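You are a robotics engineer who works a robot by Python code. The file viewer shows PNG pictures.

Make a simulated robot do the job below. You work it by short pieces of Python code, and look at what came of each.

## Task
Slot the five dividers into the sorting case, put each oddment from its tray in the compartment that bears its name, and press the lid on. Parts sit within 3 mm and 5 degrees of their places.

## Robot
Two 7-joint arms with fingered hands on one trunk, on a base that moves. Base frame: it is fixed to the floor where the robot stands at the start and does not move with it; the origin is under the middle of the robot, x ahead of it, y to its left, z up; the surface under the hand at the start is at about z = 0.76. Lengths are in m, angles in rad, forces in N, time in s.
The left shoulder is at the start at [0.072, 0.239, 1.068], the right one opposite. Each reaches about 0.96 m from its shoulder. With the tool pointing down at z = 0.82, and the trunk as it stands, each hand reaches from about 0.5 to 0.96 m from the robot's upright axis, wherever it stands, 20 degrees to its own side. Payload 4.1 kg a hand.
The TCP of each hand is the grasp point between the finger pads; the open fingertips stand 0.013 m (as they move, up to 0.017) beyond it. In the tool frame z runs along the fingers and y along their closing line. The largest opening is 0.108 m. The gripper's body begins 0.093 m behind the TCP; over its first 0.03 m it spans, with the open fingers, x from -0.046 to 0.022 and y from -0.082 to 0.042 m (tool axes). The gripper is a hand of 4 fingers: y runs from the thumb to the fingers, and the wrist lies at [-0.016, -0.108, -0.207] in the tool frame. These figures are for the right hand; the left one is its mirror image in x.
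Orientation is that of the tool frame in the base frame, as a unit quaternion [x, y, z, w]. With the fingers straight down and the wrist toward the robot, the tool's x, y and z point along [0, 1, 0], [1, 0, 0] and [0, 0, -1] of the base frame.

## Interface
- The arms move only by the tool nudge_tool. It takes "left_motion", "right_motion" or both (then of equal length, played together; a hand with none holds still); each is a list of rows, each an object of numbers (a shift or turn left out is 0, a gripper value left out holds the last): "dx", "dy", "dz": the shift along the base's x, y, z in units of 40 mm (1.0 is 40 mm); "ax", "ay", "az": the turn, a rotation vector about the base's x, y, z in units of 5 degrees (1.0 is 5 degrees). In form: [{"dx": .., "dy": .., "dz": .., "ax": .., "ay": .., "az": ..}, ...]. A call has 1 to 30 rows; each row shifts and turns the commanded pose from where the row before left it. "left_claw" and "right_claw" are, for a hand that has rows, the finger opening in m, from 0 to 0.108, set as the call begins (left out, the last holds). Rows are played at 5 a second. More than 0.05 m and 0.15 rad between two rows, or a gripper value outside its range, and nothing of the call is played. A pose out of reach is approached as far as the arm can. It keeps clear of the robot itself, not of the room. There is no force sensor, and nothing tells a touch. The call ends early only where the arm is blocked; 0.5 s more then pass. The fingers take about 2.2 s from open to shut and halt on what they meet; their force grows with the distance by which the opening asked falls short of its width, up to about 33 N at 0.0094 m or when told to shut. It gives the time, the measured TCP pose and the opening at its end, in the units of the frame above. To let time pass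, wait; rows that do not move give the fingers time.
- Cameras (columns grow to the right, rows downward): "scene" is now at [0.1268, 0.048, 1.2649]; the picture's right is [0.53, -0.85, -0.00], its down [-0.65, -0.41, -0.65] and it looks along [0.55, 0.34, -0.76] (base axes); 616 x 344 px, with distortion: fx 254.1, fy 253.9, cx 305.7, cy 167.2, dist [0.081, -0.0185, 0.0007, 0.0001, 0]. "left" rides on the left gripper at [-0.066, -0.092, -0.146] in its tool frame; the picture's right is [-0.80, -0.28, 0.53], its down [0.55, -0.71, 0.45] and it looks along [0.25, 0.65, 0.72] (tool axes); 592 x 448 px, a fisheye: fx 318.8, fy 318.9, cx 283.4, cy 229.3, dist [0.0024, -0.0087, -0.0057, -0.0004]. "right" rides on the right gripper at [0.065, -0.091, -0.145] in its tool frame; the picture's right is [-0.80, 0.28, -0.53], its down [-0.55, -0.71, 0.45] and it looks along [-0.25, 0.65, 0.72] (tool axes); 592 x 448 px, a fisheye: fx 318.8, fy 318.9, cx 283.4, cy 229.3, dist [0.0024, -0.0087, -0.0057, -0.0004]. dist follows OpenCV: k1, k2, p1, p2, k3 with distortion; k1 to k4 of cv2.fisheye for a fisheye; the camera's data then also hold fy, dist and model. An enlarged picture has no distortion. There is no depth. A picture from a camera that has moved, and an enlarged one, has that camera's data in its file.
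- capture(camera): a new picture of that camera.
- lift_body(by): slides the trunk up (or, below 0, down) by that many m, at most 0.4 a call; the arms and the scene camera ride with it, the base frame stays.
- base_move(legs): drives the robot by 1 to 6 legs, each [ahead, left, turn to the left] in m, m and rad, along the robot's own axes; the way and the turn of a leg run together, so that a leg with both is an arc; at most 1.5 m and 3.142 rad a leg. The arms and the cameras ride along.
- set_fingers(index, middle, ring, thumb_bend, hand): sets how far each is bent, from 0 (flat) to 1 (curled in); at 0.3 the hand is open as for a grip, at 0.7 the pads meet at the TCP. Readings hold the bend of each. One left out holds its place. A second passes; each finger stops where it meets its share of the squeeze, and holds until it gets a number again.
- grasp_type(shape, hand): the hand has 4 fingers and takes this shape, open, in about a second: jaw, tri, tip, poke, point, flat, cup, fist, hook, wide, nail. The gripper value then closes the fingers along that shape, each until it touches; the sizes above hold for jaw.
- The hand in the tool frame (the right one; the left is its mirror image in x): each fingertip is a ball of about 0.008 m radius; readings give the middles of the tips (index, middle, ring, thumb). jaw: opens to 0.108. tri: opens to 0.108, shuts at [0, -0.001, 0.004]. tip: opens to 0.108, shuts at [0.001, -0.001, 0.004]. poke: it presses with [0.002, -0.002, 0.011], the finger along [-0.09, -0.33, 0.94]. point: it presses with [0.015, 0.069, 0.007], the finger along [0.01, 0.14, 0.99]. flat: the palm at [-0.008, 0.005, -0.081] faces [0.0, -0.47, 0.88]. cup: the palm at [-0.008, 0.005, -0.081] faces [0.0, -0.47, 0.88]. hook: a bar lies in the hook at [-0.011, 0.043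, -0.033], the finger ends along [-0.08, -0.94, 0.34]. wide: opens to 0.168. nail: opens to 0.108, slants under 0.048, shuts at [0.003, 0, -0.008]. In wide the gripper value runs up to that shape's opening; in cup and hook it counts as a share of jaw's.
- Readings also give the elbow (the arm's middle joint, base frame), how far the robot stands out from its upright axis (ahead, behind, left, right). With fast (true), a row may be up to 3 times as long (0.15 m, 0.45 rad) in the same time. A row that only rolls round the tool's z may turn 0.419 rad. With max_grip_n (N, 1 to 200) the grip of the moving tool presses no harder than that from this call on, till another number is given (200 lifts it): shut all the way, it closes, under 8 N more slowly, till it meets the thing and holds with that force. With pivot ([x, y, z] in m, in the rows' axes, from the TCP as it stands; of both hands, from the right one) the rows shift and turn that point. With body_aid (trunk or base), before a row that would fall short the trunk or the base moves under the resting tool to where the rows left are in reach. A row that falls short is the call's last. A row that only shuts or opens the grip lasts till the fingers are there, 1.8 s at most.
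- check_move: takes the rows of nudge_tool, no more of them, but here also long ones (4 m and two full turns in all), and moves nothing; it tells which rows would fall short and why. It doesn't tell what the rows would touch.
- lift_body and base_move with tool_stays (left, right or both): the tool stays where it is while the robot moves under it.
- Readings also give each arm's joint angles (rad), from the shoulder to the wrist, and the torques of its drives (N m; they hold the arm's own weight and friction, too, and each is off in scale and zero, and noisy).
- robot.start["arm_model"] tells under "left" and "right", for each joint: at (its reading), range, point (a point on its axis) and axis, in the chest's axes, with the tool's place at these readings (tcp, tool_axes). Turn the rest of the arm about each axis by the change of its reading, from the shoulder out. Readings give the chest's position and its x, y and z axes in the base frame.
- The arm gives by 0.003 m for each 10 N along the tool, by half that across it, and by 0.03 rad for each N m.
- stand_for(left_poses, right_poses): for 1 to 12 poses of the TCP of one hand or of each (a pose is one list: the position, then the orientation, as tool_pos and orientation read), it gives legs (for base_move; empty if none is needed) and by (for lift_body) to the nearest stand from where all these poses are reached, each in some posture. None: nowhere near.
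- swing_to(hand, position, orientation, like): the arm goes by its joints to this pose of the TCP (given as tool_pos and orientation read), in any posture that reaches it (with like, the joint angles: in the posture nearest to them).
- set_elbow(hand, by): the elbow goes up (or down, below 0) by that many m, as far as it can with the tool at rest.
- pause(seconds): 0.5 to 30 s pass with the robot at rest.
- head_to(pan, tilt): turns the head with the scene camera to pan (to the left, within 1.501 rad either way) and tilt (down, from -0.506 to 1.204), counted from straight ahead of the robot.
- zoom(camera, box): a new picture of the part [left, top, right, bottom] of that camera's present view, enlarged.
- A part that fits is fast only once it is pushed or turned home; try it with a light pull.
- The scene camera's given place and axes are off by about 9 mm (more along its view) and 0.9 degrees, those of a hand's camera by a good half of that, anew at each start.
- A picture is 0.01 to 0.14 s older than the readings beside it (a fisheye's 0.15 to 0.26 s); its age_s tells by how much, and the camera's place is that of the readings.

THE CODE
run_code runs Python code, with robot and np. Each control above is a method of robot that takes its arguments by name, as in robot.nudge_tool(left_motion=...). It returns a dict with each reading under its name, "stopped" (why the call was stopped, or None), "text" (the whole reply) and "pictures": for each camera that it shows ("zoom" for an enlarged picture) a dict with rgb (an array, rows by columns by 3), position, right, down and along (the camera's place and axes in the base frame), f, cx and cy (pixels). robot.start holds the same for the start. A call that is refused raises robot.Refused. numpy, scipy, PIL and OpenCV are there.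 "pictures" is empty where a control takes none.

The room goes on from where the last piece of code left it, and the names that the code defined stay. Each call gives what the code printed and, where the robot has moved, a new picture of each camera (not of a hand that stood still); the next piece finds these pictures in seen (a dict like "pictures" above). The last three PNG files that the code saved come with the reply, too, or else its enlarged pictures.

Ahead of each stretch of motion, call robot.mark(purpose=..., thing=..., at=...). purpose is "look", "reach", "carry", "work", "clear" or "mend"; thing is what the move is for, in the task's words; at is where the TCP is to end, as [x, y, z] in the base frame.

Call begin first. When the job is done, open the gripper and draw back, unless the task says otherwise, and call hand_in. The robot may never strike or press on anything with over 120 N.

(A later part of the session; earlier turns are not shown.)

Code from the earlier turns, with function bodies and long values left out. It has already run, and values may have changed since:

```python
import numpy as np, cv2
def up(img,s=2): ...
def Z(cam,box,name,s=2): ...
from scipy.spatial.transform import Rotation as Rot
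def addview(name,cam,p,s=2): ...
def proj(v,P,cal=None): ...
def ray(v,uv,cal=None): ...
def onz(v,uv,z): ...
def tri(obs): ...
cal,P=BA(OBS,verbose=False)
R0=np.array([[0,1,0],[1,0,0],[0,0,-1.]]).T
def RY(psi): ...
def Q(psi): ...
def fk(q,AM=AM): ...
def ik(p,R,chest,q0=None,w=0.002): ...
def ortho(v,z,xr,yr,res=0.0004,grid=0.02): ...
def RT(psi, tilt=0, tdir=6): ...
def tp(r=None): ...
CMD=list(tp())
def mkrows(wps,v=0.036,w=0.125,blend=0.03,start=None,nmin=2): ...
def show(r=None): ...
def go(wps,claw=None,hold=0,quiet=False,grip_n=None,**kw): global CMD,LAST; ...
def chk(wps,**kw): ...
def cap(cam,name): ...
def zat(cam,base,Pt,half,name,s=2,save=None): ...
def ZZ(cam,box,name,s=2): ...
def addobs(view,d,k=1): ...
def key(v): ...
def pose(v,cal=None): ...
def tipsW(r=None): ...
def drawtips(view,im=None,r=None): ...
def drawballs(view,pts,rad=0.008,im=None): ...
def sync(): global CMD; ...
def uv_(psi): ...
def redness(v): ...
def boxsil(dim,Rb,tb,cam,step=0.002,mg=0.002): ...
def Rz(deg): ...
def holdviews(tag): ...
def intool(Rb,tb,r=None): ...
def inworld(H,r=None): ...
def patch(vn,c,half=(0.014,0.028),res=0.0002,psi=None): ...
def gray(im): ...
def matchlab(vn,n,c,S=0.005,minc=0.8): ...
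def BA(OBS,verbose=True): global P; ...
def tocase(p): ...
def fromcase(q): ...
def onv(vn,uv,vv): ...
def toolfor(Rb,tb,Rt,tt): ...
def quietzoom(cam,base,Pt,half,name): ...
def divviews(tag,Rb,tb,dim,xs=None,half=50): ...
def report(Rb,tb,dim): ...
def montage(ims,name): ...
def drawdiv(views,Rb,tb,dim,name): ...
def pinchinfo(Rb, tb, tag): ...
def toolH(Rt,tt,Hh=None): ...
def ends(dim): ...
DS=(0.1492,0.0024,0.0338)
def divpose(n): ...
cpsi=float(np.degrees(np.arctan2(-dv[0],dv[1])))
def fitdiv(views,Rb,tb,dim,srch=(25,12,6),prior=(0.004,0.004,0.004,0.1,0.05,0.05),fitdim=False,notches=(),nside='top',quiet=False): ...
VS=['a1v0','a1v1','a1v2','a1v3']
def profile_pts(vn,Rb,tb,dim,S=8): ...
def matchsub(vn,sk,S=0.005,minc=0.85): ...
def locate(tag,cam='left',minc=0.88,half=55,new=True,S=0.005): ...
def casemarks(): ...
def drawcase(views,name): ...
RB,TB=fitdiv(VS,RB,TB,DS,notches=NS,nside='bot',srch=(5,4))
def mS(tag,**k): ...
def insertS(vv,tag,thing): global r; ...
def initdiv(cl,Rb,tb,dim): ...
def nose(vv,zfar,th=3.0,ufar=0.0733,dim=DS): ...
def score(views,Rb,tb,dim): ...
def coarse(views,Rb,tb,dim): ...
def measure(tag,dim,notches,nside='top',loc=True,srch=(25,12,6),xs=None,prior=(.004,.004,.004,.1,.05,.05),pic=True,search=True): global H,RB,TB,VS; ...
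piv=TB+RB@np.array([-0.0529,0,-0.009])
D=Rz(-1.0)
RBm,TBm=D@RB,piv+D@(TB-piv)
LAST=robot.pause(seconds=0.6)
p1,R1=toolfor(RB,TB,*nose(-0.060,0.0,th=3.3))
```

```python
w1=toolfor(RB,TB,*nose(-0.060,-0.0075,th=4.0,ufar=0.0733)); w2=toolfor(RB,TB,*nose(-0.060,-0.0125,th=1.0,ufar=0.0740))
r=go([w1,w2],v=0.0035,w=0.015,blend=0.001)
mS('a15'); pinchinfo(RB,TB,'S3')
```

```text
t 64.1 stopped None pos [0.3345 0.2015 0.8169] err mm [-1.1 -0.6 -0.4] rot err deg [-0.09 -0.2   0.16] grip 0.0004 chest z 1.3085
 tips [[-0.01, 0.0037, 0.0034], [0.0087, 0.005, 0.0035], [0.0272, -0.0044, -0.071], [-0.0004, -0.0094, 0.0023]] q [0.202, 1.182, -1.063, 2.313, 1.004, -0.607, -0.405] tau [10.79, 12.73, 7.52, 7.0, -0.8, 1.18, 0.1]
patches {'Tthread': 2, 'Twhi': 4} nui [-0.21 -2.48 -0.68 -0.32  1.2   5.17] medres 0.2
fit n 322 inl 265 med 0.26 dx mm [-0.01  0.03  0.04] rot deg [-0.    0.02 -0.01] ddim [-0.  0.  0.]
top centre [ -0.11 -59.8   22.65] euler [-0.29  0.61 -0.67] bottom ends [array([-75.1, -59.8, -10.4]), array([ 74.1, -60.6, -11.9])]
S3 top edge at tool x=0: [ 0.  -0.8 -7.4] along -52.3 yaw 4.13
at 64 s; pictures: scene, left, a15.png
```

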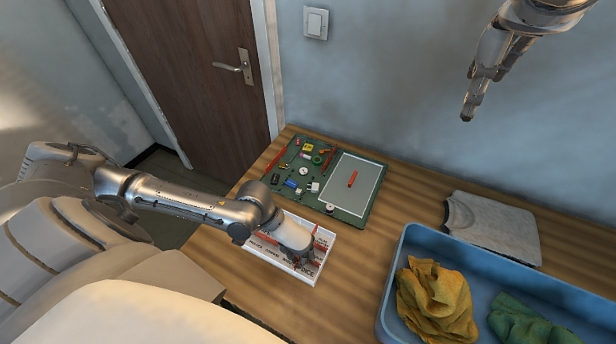

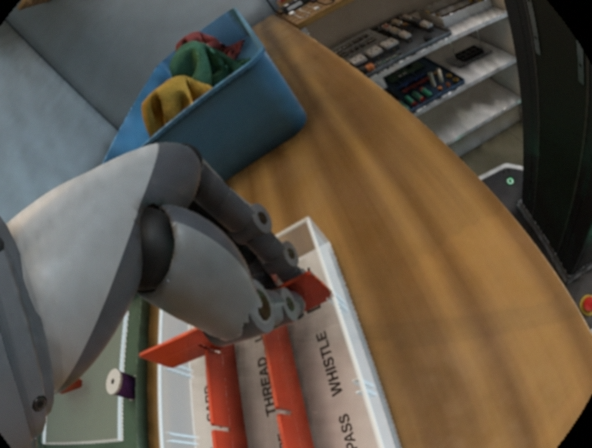

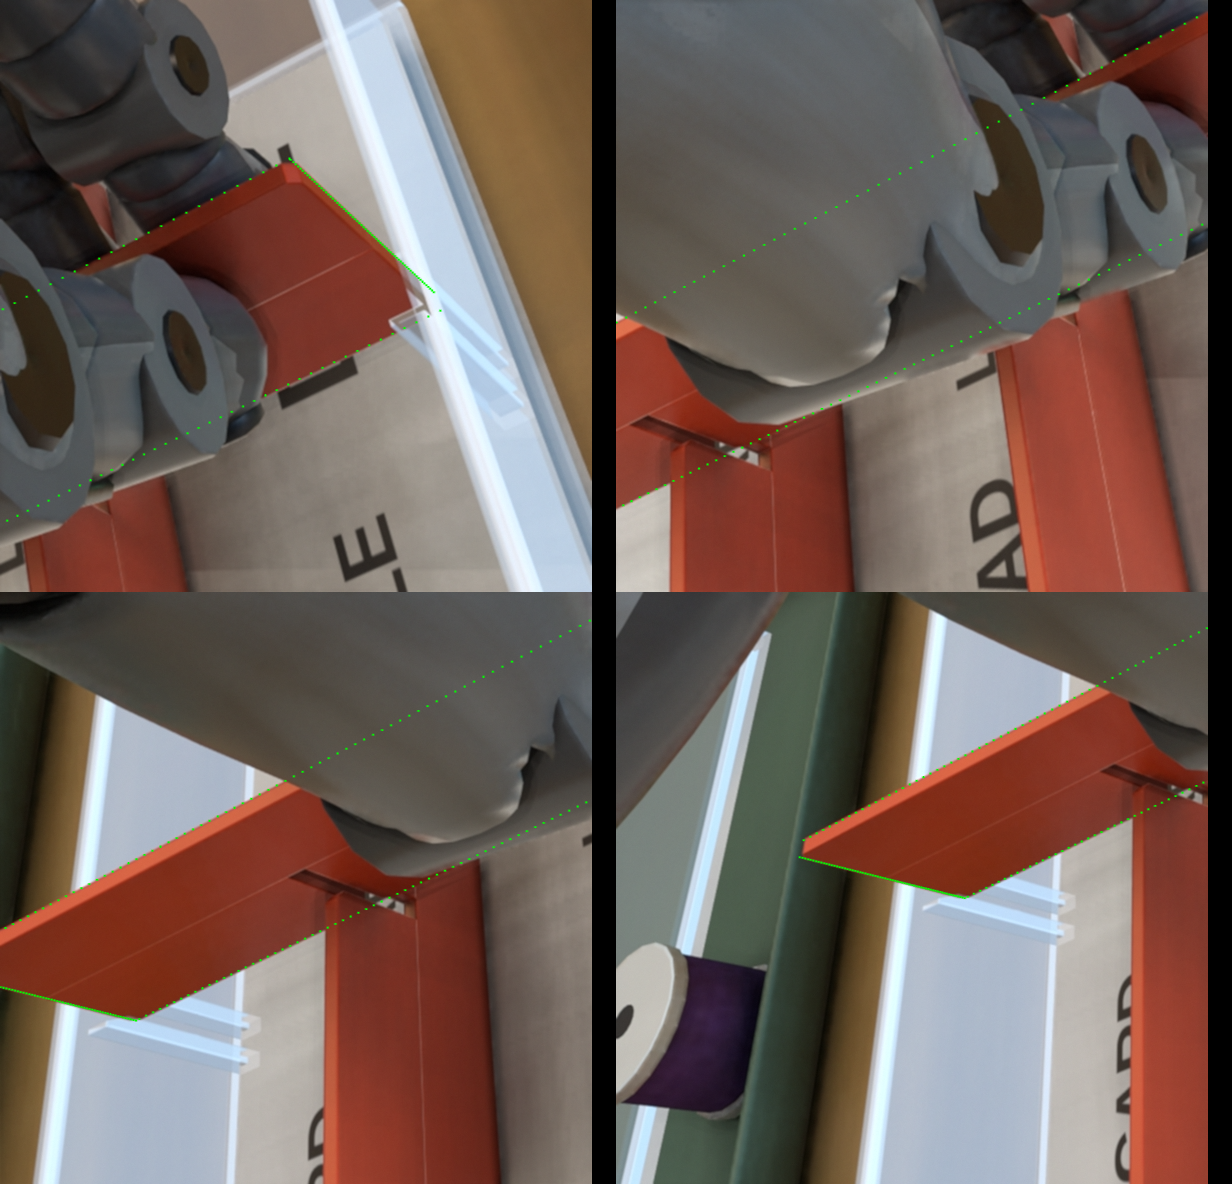

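```python
p1,R1=toolfor(RB,TB,Rz(cpsi)@Rot.from_euler('y',0.5,degrees=True).as_matrix(),fromcase([0.0002,-0.060,-0.0042]))
robot.mark(purpose='work',thing='first short divider',at=[float(x) for x in p1])
r=go([(p1,R1)],v=0.005)
mS('a16',search=False)
```

```text
t 66.2 stopped None pos [0.3348 0.2011 0.7925] err mm [-1.2 -0.6  2.2] rot err deg [-0.2  -0.11 -0.16] grip 0.0004 chest z 1.3088
 tips [[-0.0096, 0.0024, 0.0034], [0.0089, 0.0048, 0.0036], [0.0272, -0.0044, -0.071], [-0.001, -0.0102, 0.0031]] q [0.195, 1.138, -1.086, 2.25, 0.984, -0.597, -0.431] tau [11.55, 11.39, 6.19, 4.98, -0.64, 1.04, -0.01]
patches {'Twhi': 3} nui [ 0.16 -0.77 -0.42  0.02  0.08  5.31] medres 0.2
fit n 222 inl 203 med 0.25 dx mm [ 0.02 -0.03 -0.04] rot deg [ 0.01 -0.02  0.01] ddim [-0.  0.  0.]
top centre [  2.19 -61.55  -3.61] euler [-0.66  0.8   0.35] bottom ends [array([-72.9, -60.5, -36.4]), array([ 76.3, -62.2, -38.5])]
at 66 s; pictures: scene, left, a16.png
```

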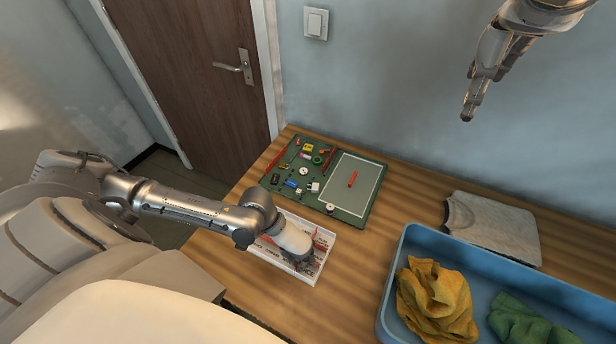

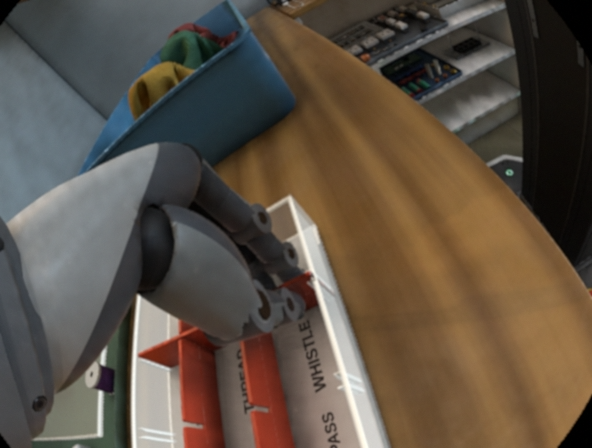

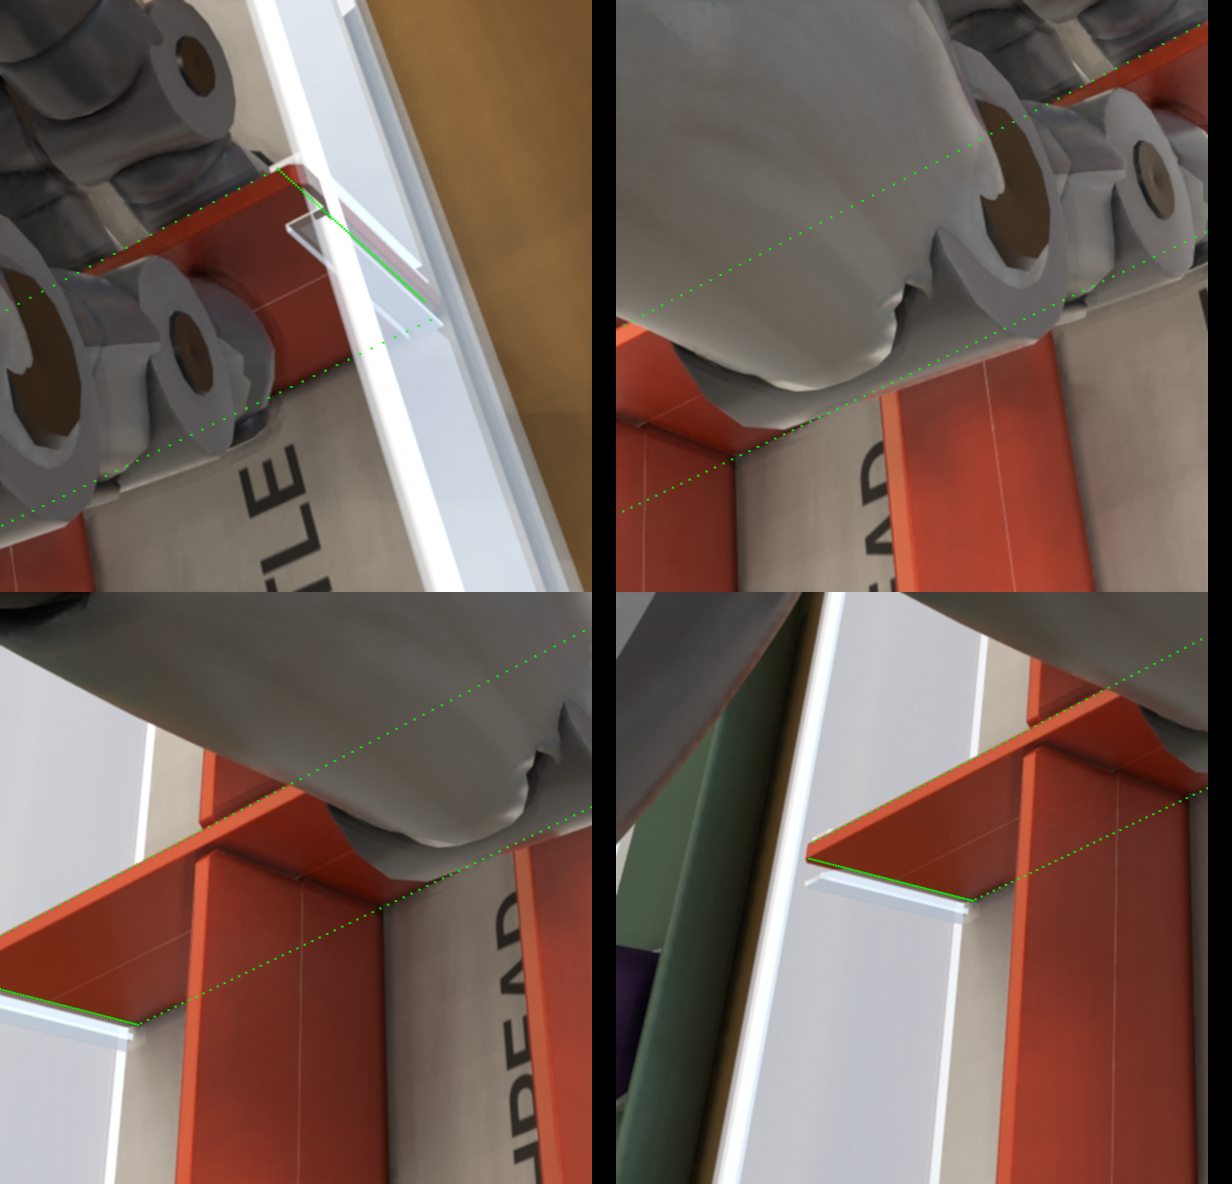

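```python
c2=np.array([0.749,0.3293,0.7982]); y2=5.8; u2,_=uv_(y2)
for tl in (12,16,20):
    g2=c2+0.001*u2+[0,0,-0.005]; Rg=RT(y2-90,tl,y2)
    print(tl); chk([(CMD[0]+[0,0,0.055],None),(g2+[-0.02,0,0.055],Rg),(g2+[0,0,0.028],None),(g2,None)])
    print(ik(g2,Rg,np.array(LAST['chest position']),q0=np.array([0.8,.8,-.9,1.1,1.8,-1.1,-1.3]))[0])
```

```text
12
17 every row is in reach
left fingertips at the last pose, as now bent (base frame): [[0.74, 0.325, 0.787], [0.758, 0.325, 0.791], [0.759, 0.334, 0.868], [0.747, 0.339, 0.79]]
[ 0.9451  0.4803 -0.5188  0.4195  1.5473 -1.1666 -1.8222]
16
17 every row is in reach
left fingertips at the last pose, as now bent (base frame): [[0.74, 0.325, 0.786], [0.759, 0.325, 0.791], [0.754, 0.333, 0.869], [0.747, 0.339, 0.79]]
[ 0.8109  0.5442 -0.4996  0.7135  1.4937 -1.1081 -1.7051]
20
17 every row is in reach
left fingertips at the last pose, as now bent (base frame): [[0.741, 0.325, 0.786], [0.759, 0.325, 0.792], [0.749, 0.333, 0.869], [0.747, 0.339, 0.79]]
[ 0.7404  0.5743 -0.4944  0.8514  1.4714 -1.045  -1.6773]
at 66 s; pictures: scene
```

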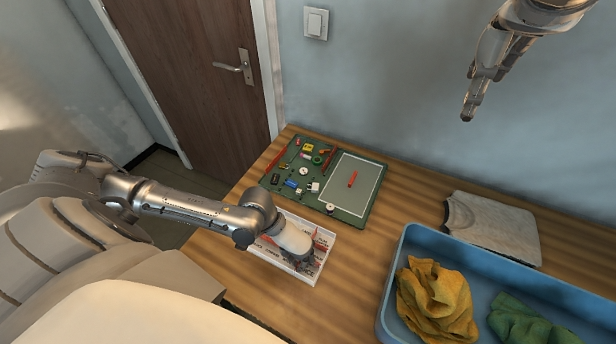

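```python
Rg=RT(y2-90,14,y2); g2=c2+0.001*u2+[0,0,-0.005]
robot.mark(purpose='clear',thing='first short divider',at=[float(x) for x in CMD[0]+[0,0,0.05]])
r=go([(CMD[0]+[0,0,0.002],None)],claw=0.019,nmin=1,hold=1,quiet=True)
robot.mark(purpose='reach',thing='second short divider',at=[float(x) for x in g2])
r=go([(CMD[0]+[0,0,0.055],None),(g2+[-0.02,0,0.05],Rg),(g2+[0,0,0.027],None)],blend=0.02)
H=intool(Rz(y2),c2); XS=[-0.06,-0.025,0.025,0.06]
mS('b1',loc=False,search=False,prior=(.004,.004,.002,.003,.003,.03),srch=(25,14,8)); q=pinchinfo(RB,TB,'S2'); print(TB)
ZZ('scene',[235,195,345,290],'n3');
```

```text
t 71.7 stopped None pos [0.749  0.3285 0.8202] err mm [-1.  -0.9  0. ] rot err deg [ 0.08 -0.26  0.21] grip 0.0204 chest z 1.3077
 tips [[-0.0098, 0.0164, 0.0039], [0.0093, 0.0166, 0.0048], [0.0265, -0.0084, -0.0595], [0.0005, -0.0177, 0.0028]] q [0.874, 0.714, -0.86, 0.888, 1.787, -0.995, -1.569] tau [32.46, 11.62, 8.39, 3.15, -0.31, 0.59, 0.03]
fit n 375 inl 309 med 0.25 dx mm [-0.01  0.01  0.02] rot deg [ 0.    0.01 -0.01] ddim [ 0. -0. -0.]
top centre [372.85  24.27  -1.48] euler [-0.06  0.03  0.27] bottom ends [array([298.2,  24.5, -35.2]), array([447.4,  24.4, -35.3])]
S2 top edge at tool x=0: [ 0.  -0.4 21.4] along 4.9 yaw 0.34
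[0.7493 0.329  0.7995]
at 72 s; pictures: scene, left, b1.png, n3.png
```

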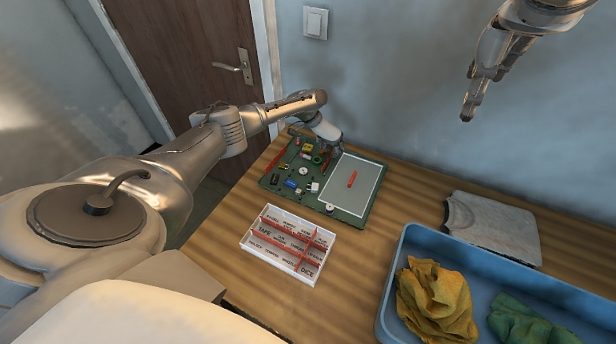

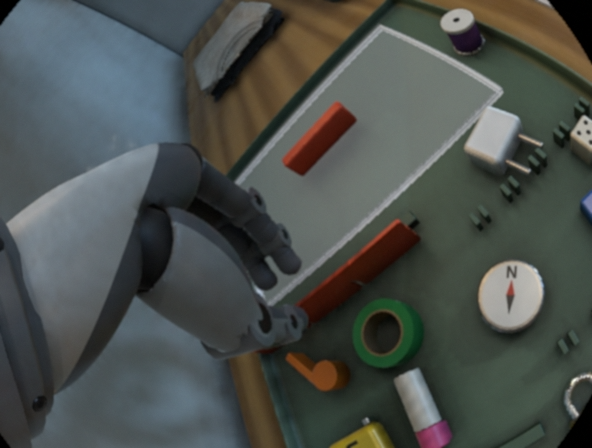

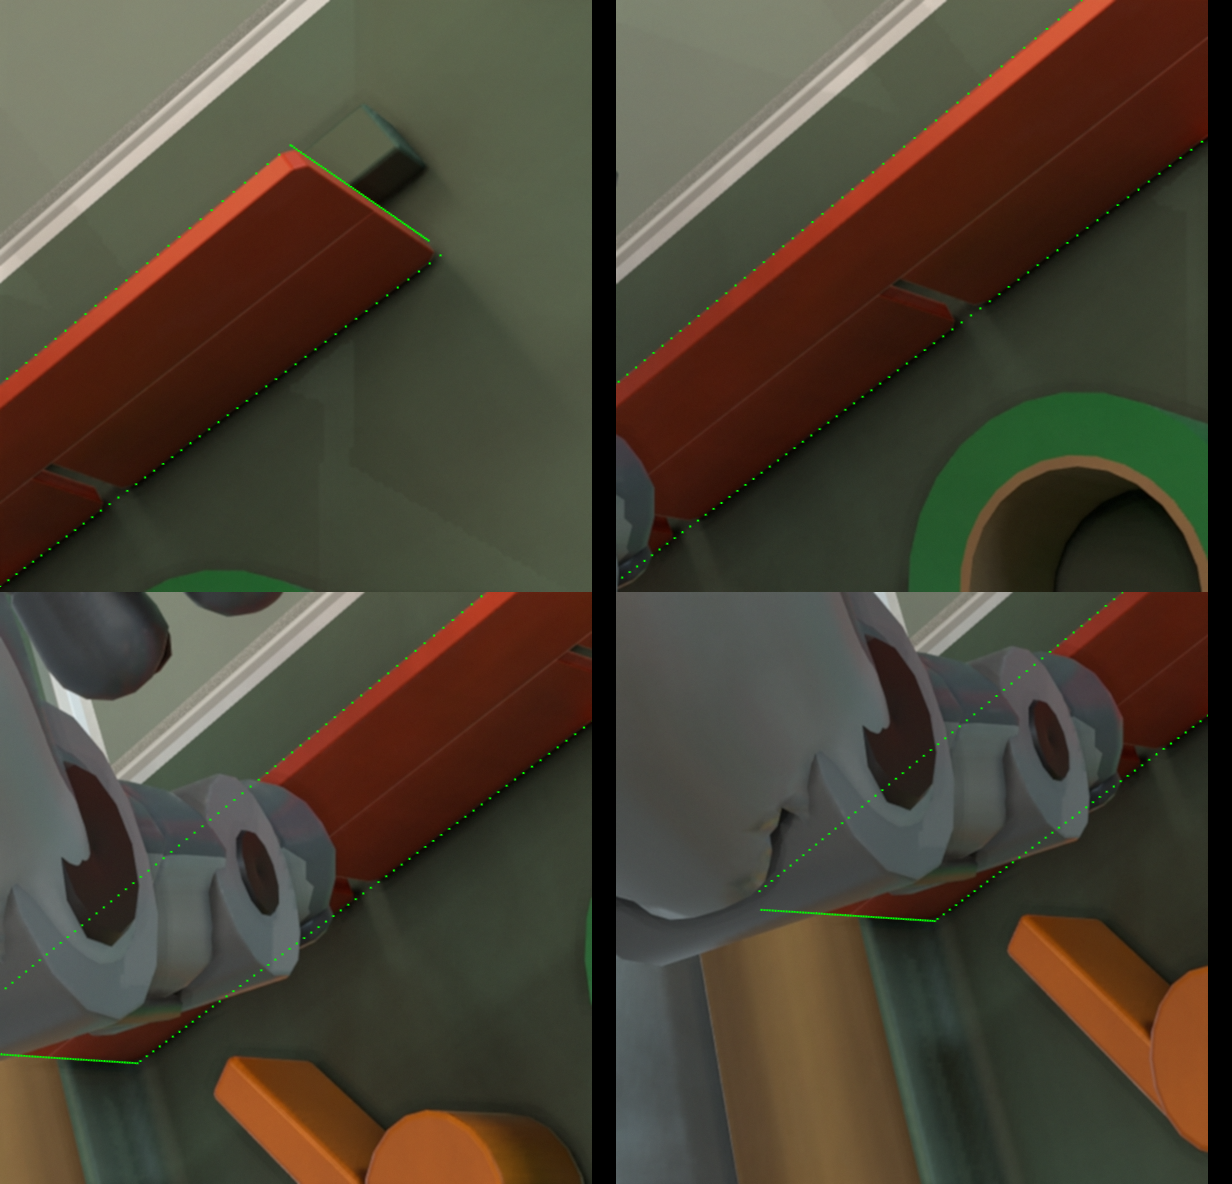

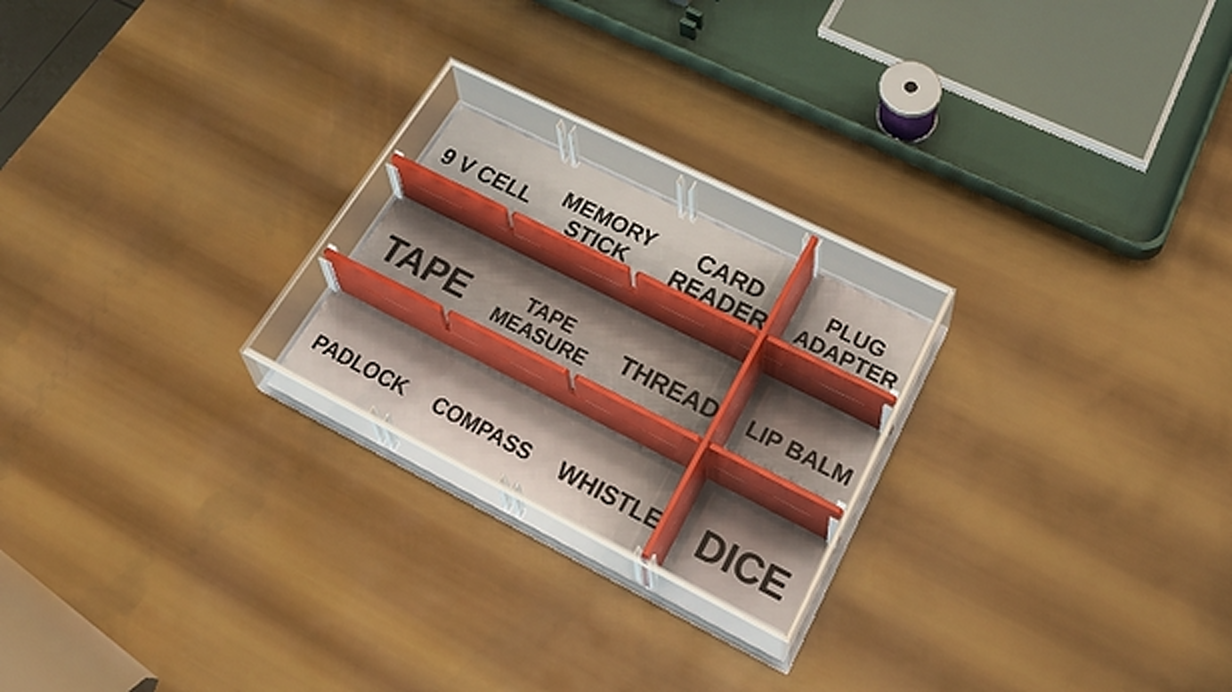

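```python
ITEM={'whi':[0.773,0.373,0.778],'lip':[0.712,0.421,0.775],'tape':P['tape'],'comp':P['compass'],'plug':[0.599,0.306,0.78],'handle':[0.703,0.22,0.785]}
for n,q_ in ITEM.items(): quietzoom('left','b1',np.array(q_),50,'b1'+n)
ty=CMD[1][:,1]; p,R=tp()
off=TB-p; g=CMD[0]+(off@u2+0.0015)*u2+(off@ty)*ty; g[2]=CMD[0][2]+off[2]-0.0045; print(g-CMD[0])
r=go([(g+[0,0,.018],None),(g,None)],v=0.01,blend=0.003,quiet=True)
r=go([],claw=0.0,hold=4,grip_n=9)
H=intool(RB,TB)
mS('b2',loc=False,srch=(25,14,8),prior=(.002,.003,.001,.1,.02,.05)); q=pinchinfo(RB,TB,'S2')
```

```text
[ 0.0018  0.0006 -0.0252]
t 75.8 stopped None pos [0.7499 0.3302 0.7963] err mm [-1.9  0.2  1.3] rot err deg [ 0.11 -0.15 -0.01] grip 0.0 chest z 1.3077
 tips [[-0.0099, 0.0044, 0.0046], [0.0102, 0.0055, 0.004], [0.0279, -0.0059, -0.0704], [-0.0014, -0.0091, 0.0026]] q [0.887, 0.641, -0.831, 0.733, 1.796, -1.014, -1.679] tau [32.95, 12.27, 6.57, 3.98, -0.18, 0.37, 0.11]
fit n 383 inl 327 med 0.47 dx mm [ 0.  0. -0.] rot deg [ 0.    0.01 -0.  ] ddim [ 0. -0. -0.]
top centre [372.72  26.47  -2.99] euler [-0.75 -1.28  6.1 ] bottom ends [array([298.9,  31.2, -38.1]), array([448. ,  28.9, -35. ])]
S2 top edge at tool x=0: [ 0.  -1.  -1.7] along 0.4 yaw 0.95
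at 76 s; pictures: scene, left, b2.png
```

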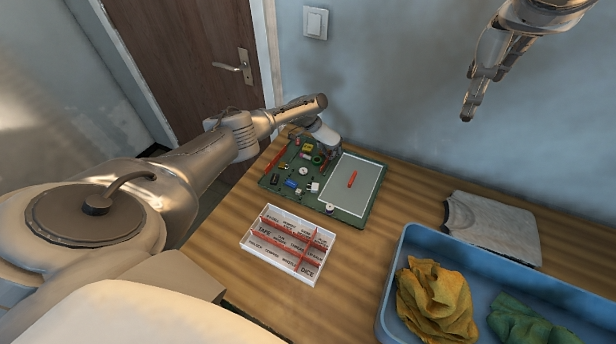

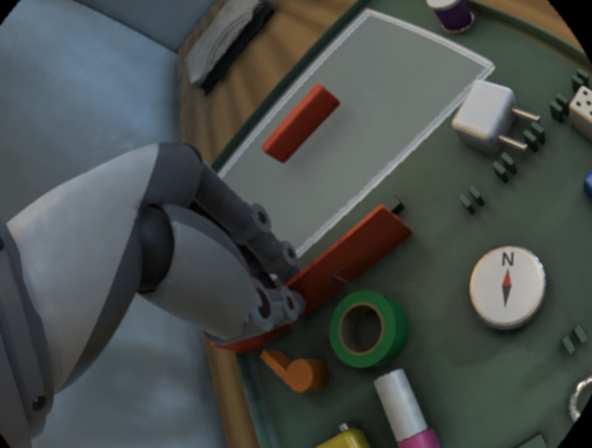

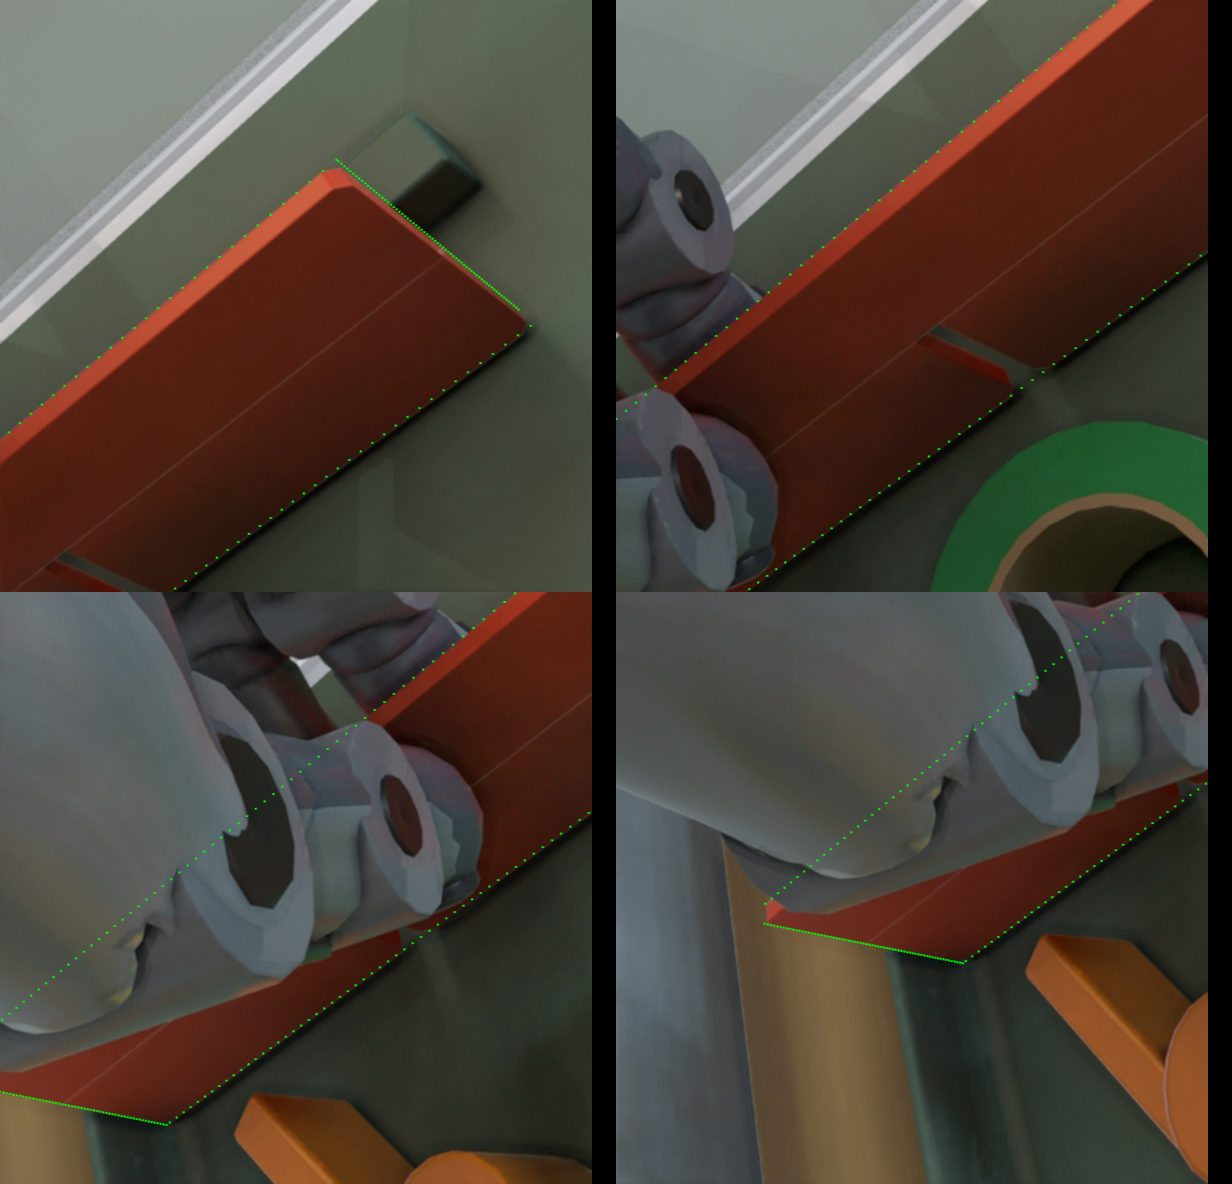

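```python
Hn=(H[0]@Rot.from_euler('xyz',[-2,1.0,0],degrees=True).as_matrix(),H[1])
pT,RTt=toolH(Rz(cpsi-0.3),fromcase([-0.0005,0.001,0.043]),Hn); print(pT,Rot.from_matrix(RTt@R0.T).as_euler('zyx',degrees=True))
wp=[(CMD[0]+[-0.002,0,0.062],None),(pT+[0.02,0,0.014],RTt),(pT,None)]
chk(wp+[(pT-[0,0,.048],None)])
robot.mark(purpose='carry',thing='second short divider',at=[float(pT[0]),float(pT[1]),0.796])
r=go(wp,v=0.03,blend=0.018)
mS('b3'); q=pinchinfo(RB,TB,'S2')
```

```text
[0.3811 0.2674 0.8424] [-83.5465 -14.2509  -2.4504]
16 every row is in reach
left fingertips at the last pose, as now bent (base frame): [[0.371, 0.262, 0.789], [0.391, 0.262, 0.794], [0.387, 0.279, 0.868], [0.378, 0.276, 0.791]]
t 80.5 stopped None pos [0.3794 0.2656 0.8439] err mm [-1.7 -1.8  1.5] rot err deg [-0.04  0.19  0.4 ] grip 0.0 chest z 1.3075
 tips [[-0.0089, 0.005, 0.0034], [0.0105, 0.0046, 0.0027], [0.027, -0.0033, -0.0708], [-0.0007, -0.008, 0.0022]] q [0.094, 1.318, -0.934, 2.328, 0.906, -0.464, -0.555] tau [9.03, 14.95, 7.86, 5.18, -0.94, 1.14, 0.12]
patches {'Ttape': 3, 'Ttm': 4, 'Tpad': 4, 'Tcomp': 4, 'Twhi': 1, 'Tdice': 1} nui [-0.06 -0.6  -0.07  2.06  2.    4.9 ] medres 0.2
fit n 261 inl 252 med 0.25 dx mm [-0.14  0.29  0.15] rot deg [-0.19  0.07 -0.09] ddim [-0.  0.  0.]
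top centre [-2.63 -1.09 40.2 ] euler [-7.91 14.01 17.94] bottom ends [array([-82.5,  13.3,  29.2]), array([ 60.9,   4.8, -11.2])]
S2 top edge at tool x=0: [ 0.  -0.7  3.3] along 1.9 yaw 3.53
at 80 s; pictures: scene, left, b3.png
```

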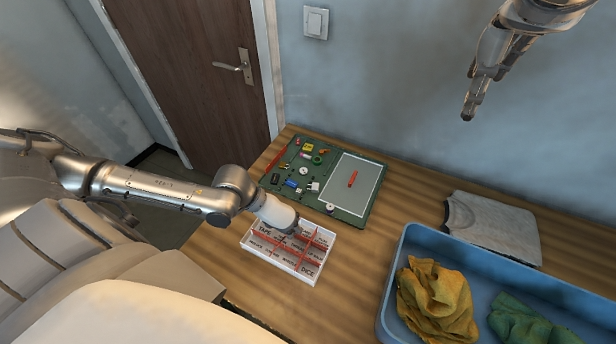

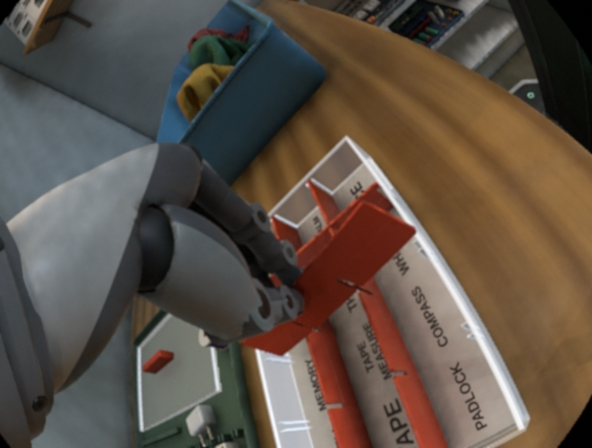

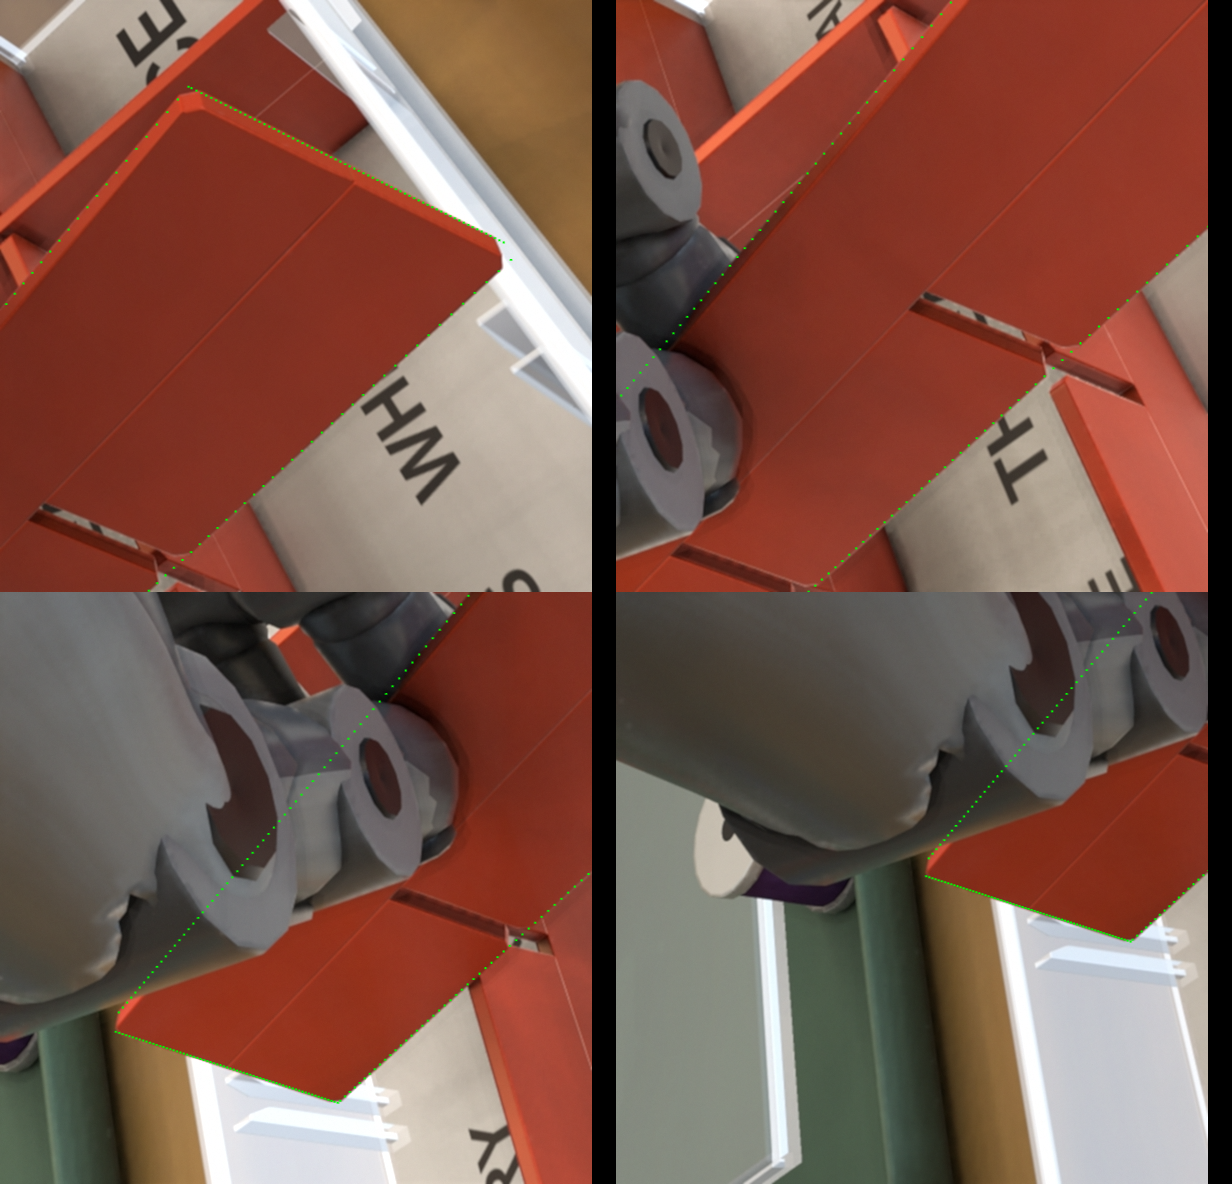

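```python
def planpose(vv,th,ub,zb,s):
    """divider upright in plane v=vv, pitch th; the point of its bottom edge s from the middle lies at (ub,zb)"""
    Rt=Rz(cpsi)@Rot.from_euler('y',th,degrees=True).as_matrix()
    return Rt,fromcase([ub,vv,zb])-Rt@np.array([s,0,-DS[2]])
b0=tocase(TB+RB@np.array([0,0,-DS[2]])); dr=Rz(-cpsi)@RB[:,0]; s25=(0.025-b0[0])/dr[0]; th=np.degrees(np.arcsin(-dr[2])); print(s25,th,b0+s25*dr)
w1=toolfor(RB,TB,*planpose(0,th,0.025,0.0,s25)); w2=toolfor(RB,TB,*planpose(0,th,0.025,-0.0035,s25))
print(w1[0]-CMD[0],Rot.from_matrix(w1[1]@R0.T).as_euler('zyx',degrees=True))
chk([w1,w2,(w2[0]-[0,0,0.03],None)])
ZZ('scene',[250,205,325,265],'b3s');
```

```text
0.03726454909304051 15.691581597145804 [ 0.025   0.0069 -0.0011]
[0.0005 0.0018 0.002 ] [-75.7379 -16.6275 -16.2472]
6 every row is in reach
left fingertips at the last pose, as now bent (base frame): [[0.373, 0.26, 0.808], [0.391, 0.266, 0.813], [0.383, 0.3, 0.881], [0.377, 0.275, 0.807]]
at 80 s; pictures: scene, b3s.png
```

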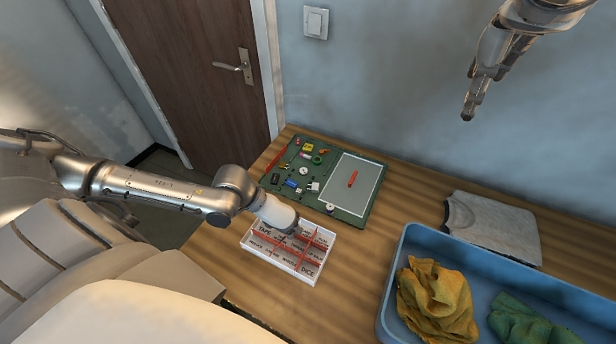

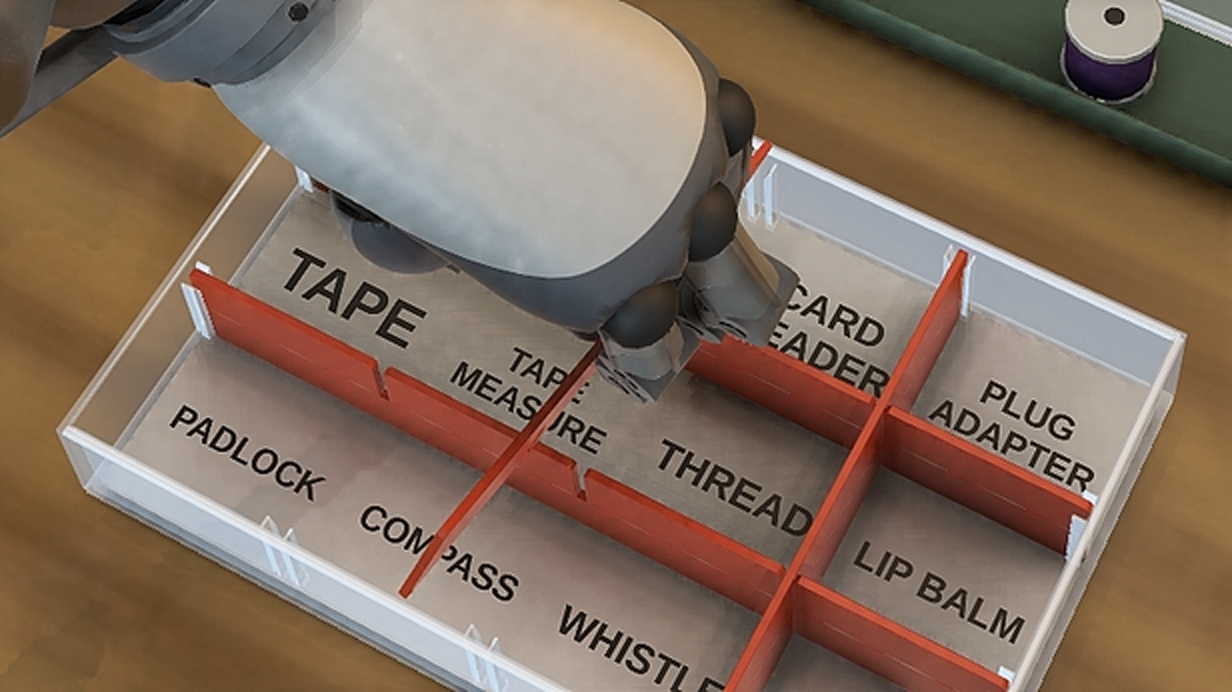

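```python
robot.mark(purpose='mend',thing='second short divider',at=[float(x) for x in w2[0]])
r=go([w1,w2],v=0.004,w=0.085,blend=0.001)
mS('b4'); q=pinchinfo(RB,TB,'S2')
def cross(uu):
    b0=tocase(TB+RB@np.array([0,0,-DS[2]])); dr=Rz(-cpsi)@RB[:,0]; s=(uu-b0[0])/dr[0]; return s,b0+s*dr
print(cross(0.025),cross(-0.025))
```

```text
t 82.4 stopped None pos [0.3808 0.2706 0.8433] err mm [-0.9  1.4  2.4] rot err deg [ 0.08 -0.25  0.07] grip 0.0 chest z 1.3095
 tips [[-0.0089, 0.005, 0.0034], [0.0102, 0.0047, 0.004], [0.027, -0.0033, -0.0708], [-0.0016, -0.0081, 0.0025]] q [0.29, 1.435, -1.285, 2.243, 1.203, 0.072, -0.714] tau [9.85, 16.29, 5.37, 3.44, -0.57, 0.3, 0.09]
patches {'Ttm': 2, 'Tpad': 3, 'Tcomp': 4, 'Twhi': 3} nui [-0.32 -1.24  0.28  0.49  3.52  4.58] medres 0.2
fit n 267 inl 240 med 0.24 dx mm [ 0.01 -0.02 -0.01] rot deg [ 0.01 -0.    0.01] ddim [ 0. -0. -0.]
top centre [-2.27  0.75 38.66] euler [-1.26 11.58  4.5 ] bottom ends [array([-82.1,   3.8,  20.7]), array([64. ,  2.9, -9.4])]
S2 top edge at tool x=0: [0.  0.9 5.3] along 4.2 yaw 4.98
(np.float64(0.034773785684277754), array([ 0.025 ,  0.0031, -0.0014])) (np.float64(-0.016278185989452895), array([-0.025 ,  0.0034,  0.0089]))
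at 82 s; pictures: scene, left, b4.png
```

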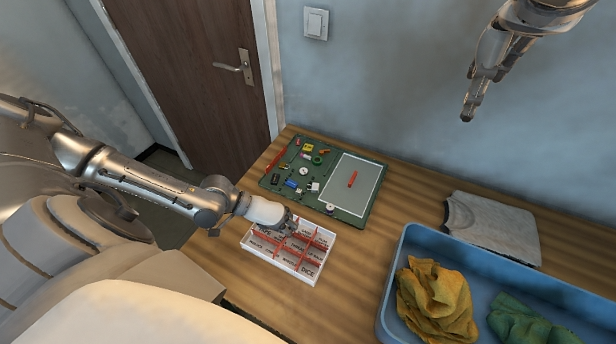

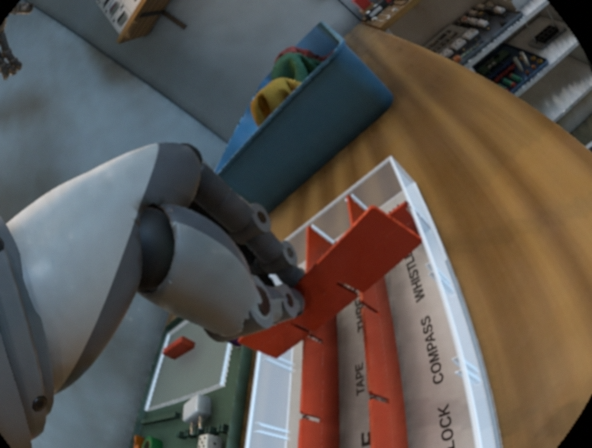

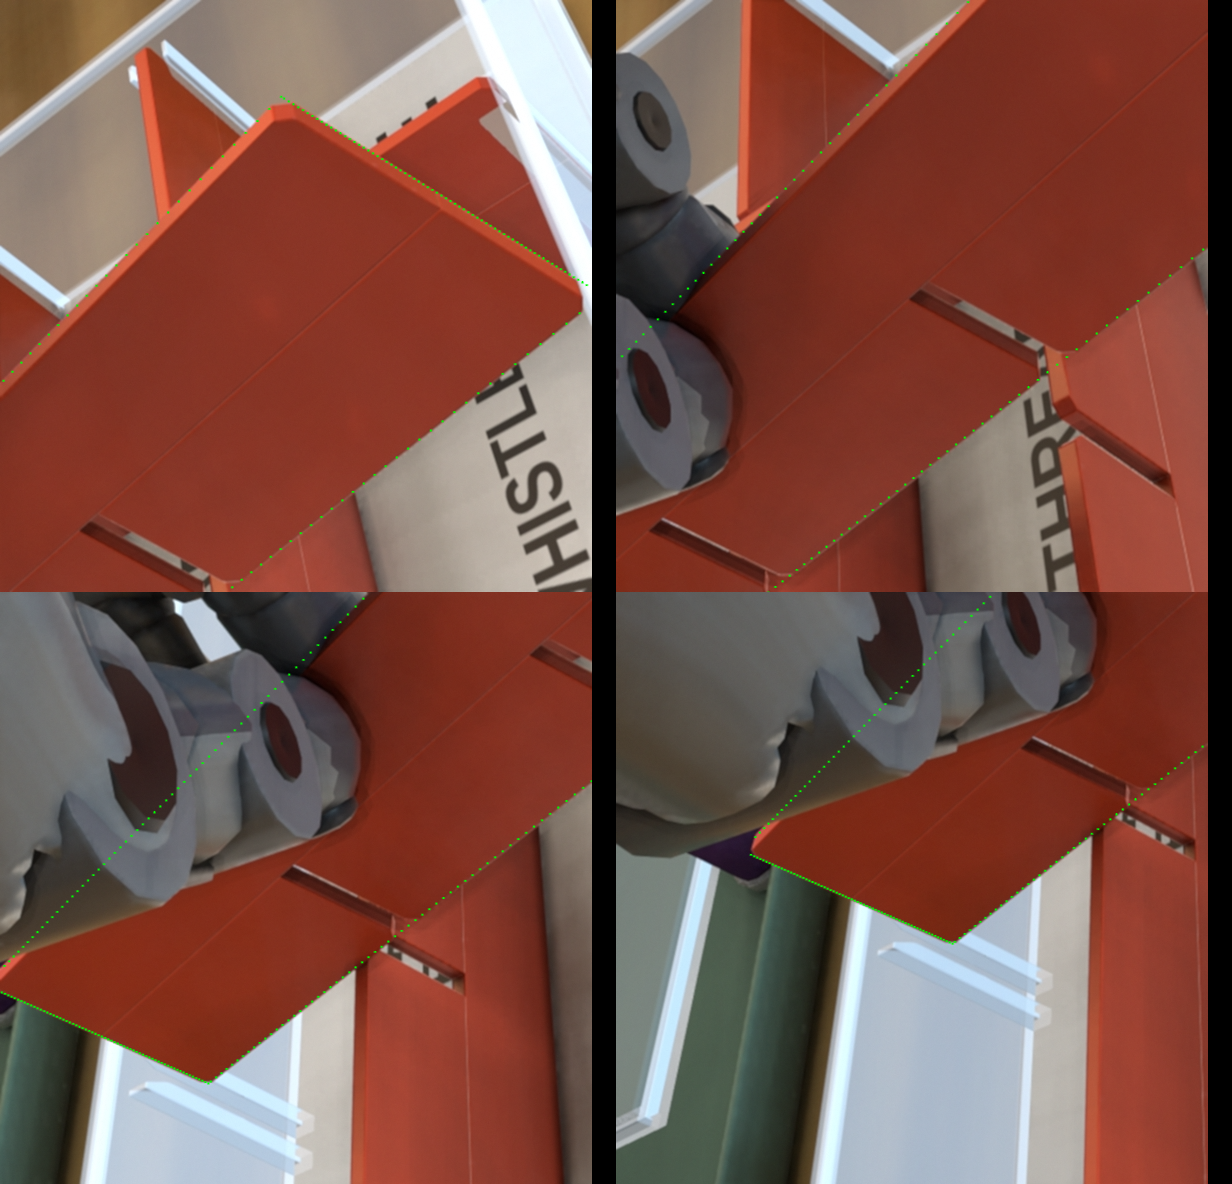

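```python
s25,_=cross(0.025)
w1=toolfor(RB,TB,*planpose(0,11.6,0.0255,0.002,s25)); w2=toolfor(RB,TB,*planpose(0,11.6,0.0255,-0.006,s25))
print(w1[0]-CMD[0])
r=go([w1,w2],v=0.004,w=0.04,blend=0.0005)
mS('b5'); q=pinchinfo(RB,TB,'S2'); print(cross(0.025),cross(-0.025))
```

```text
[ 0.0005 -0.0005  0.0034]
t 84.1 stopped None pos [0.3806 0.2679 0.8371] err mm [-1.6 -0.8  0.8] rot err deg [0.02 0.04 0.21] grip 0.0 chest z 1.3088
 tips [[-0.0096, 0.0037, 0.0048], [0.0089, 0.0052, 0.0034], [0.027, -0.0033, -0.0708], [-0.0016, -0.0081, 0.0025]] q [0.426, 1.431, -1.517, 2.183, 1.082, 0.264, -0.581] tau [11.22, 15.83, 6.53, 4.58, -0.79, 1.44, 0.01]
patches {'Ttm': 2, 'Tcomp': 4, 'Twhi': 4} nui [ 0.6  -0.68  0.37 -0.91  2.46  5.49] medres 0.1
fit n 261 inl 234 med 0.24 dx mm [-0.01  0.01  0.01] rot deg [ 0. -0. -0.] ddim [-0.  0.  0.]
top centre [-1.94 -0.95 32.54] euler [-1.32 16.56  2.11] bottom ends [array([-83.1,   1.2,  21.5]), array([ 59.9,  -0.7, -21.1])]
S2 top edge at tool x=0: [ 0.  -0.3  4.9] along 3.2 yaw 3.67
(np.float64(0.03817246322794812), array([ 0.025 , -0.0002, -0.0107])) (np.float64(-0.014006159090155243), array([-0.025 ,  0.0004,  0.0042]))
at 84 s; pictures: scene, left, b5.png
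```

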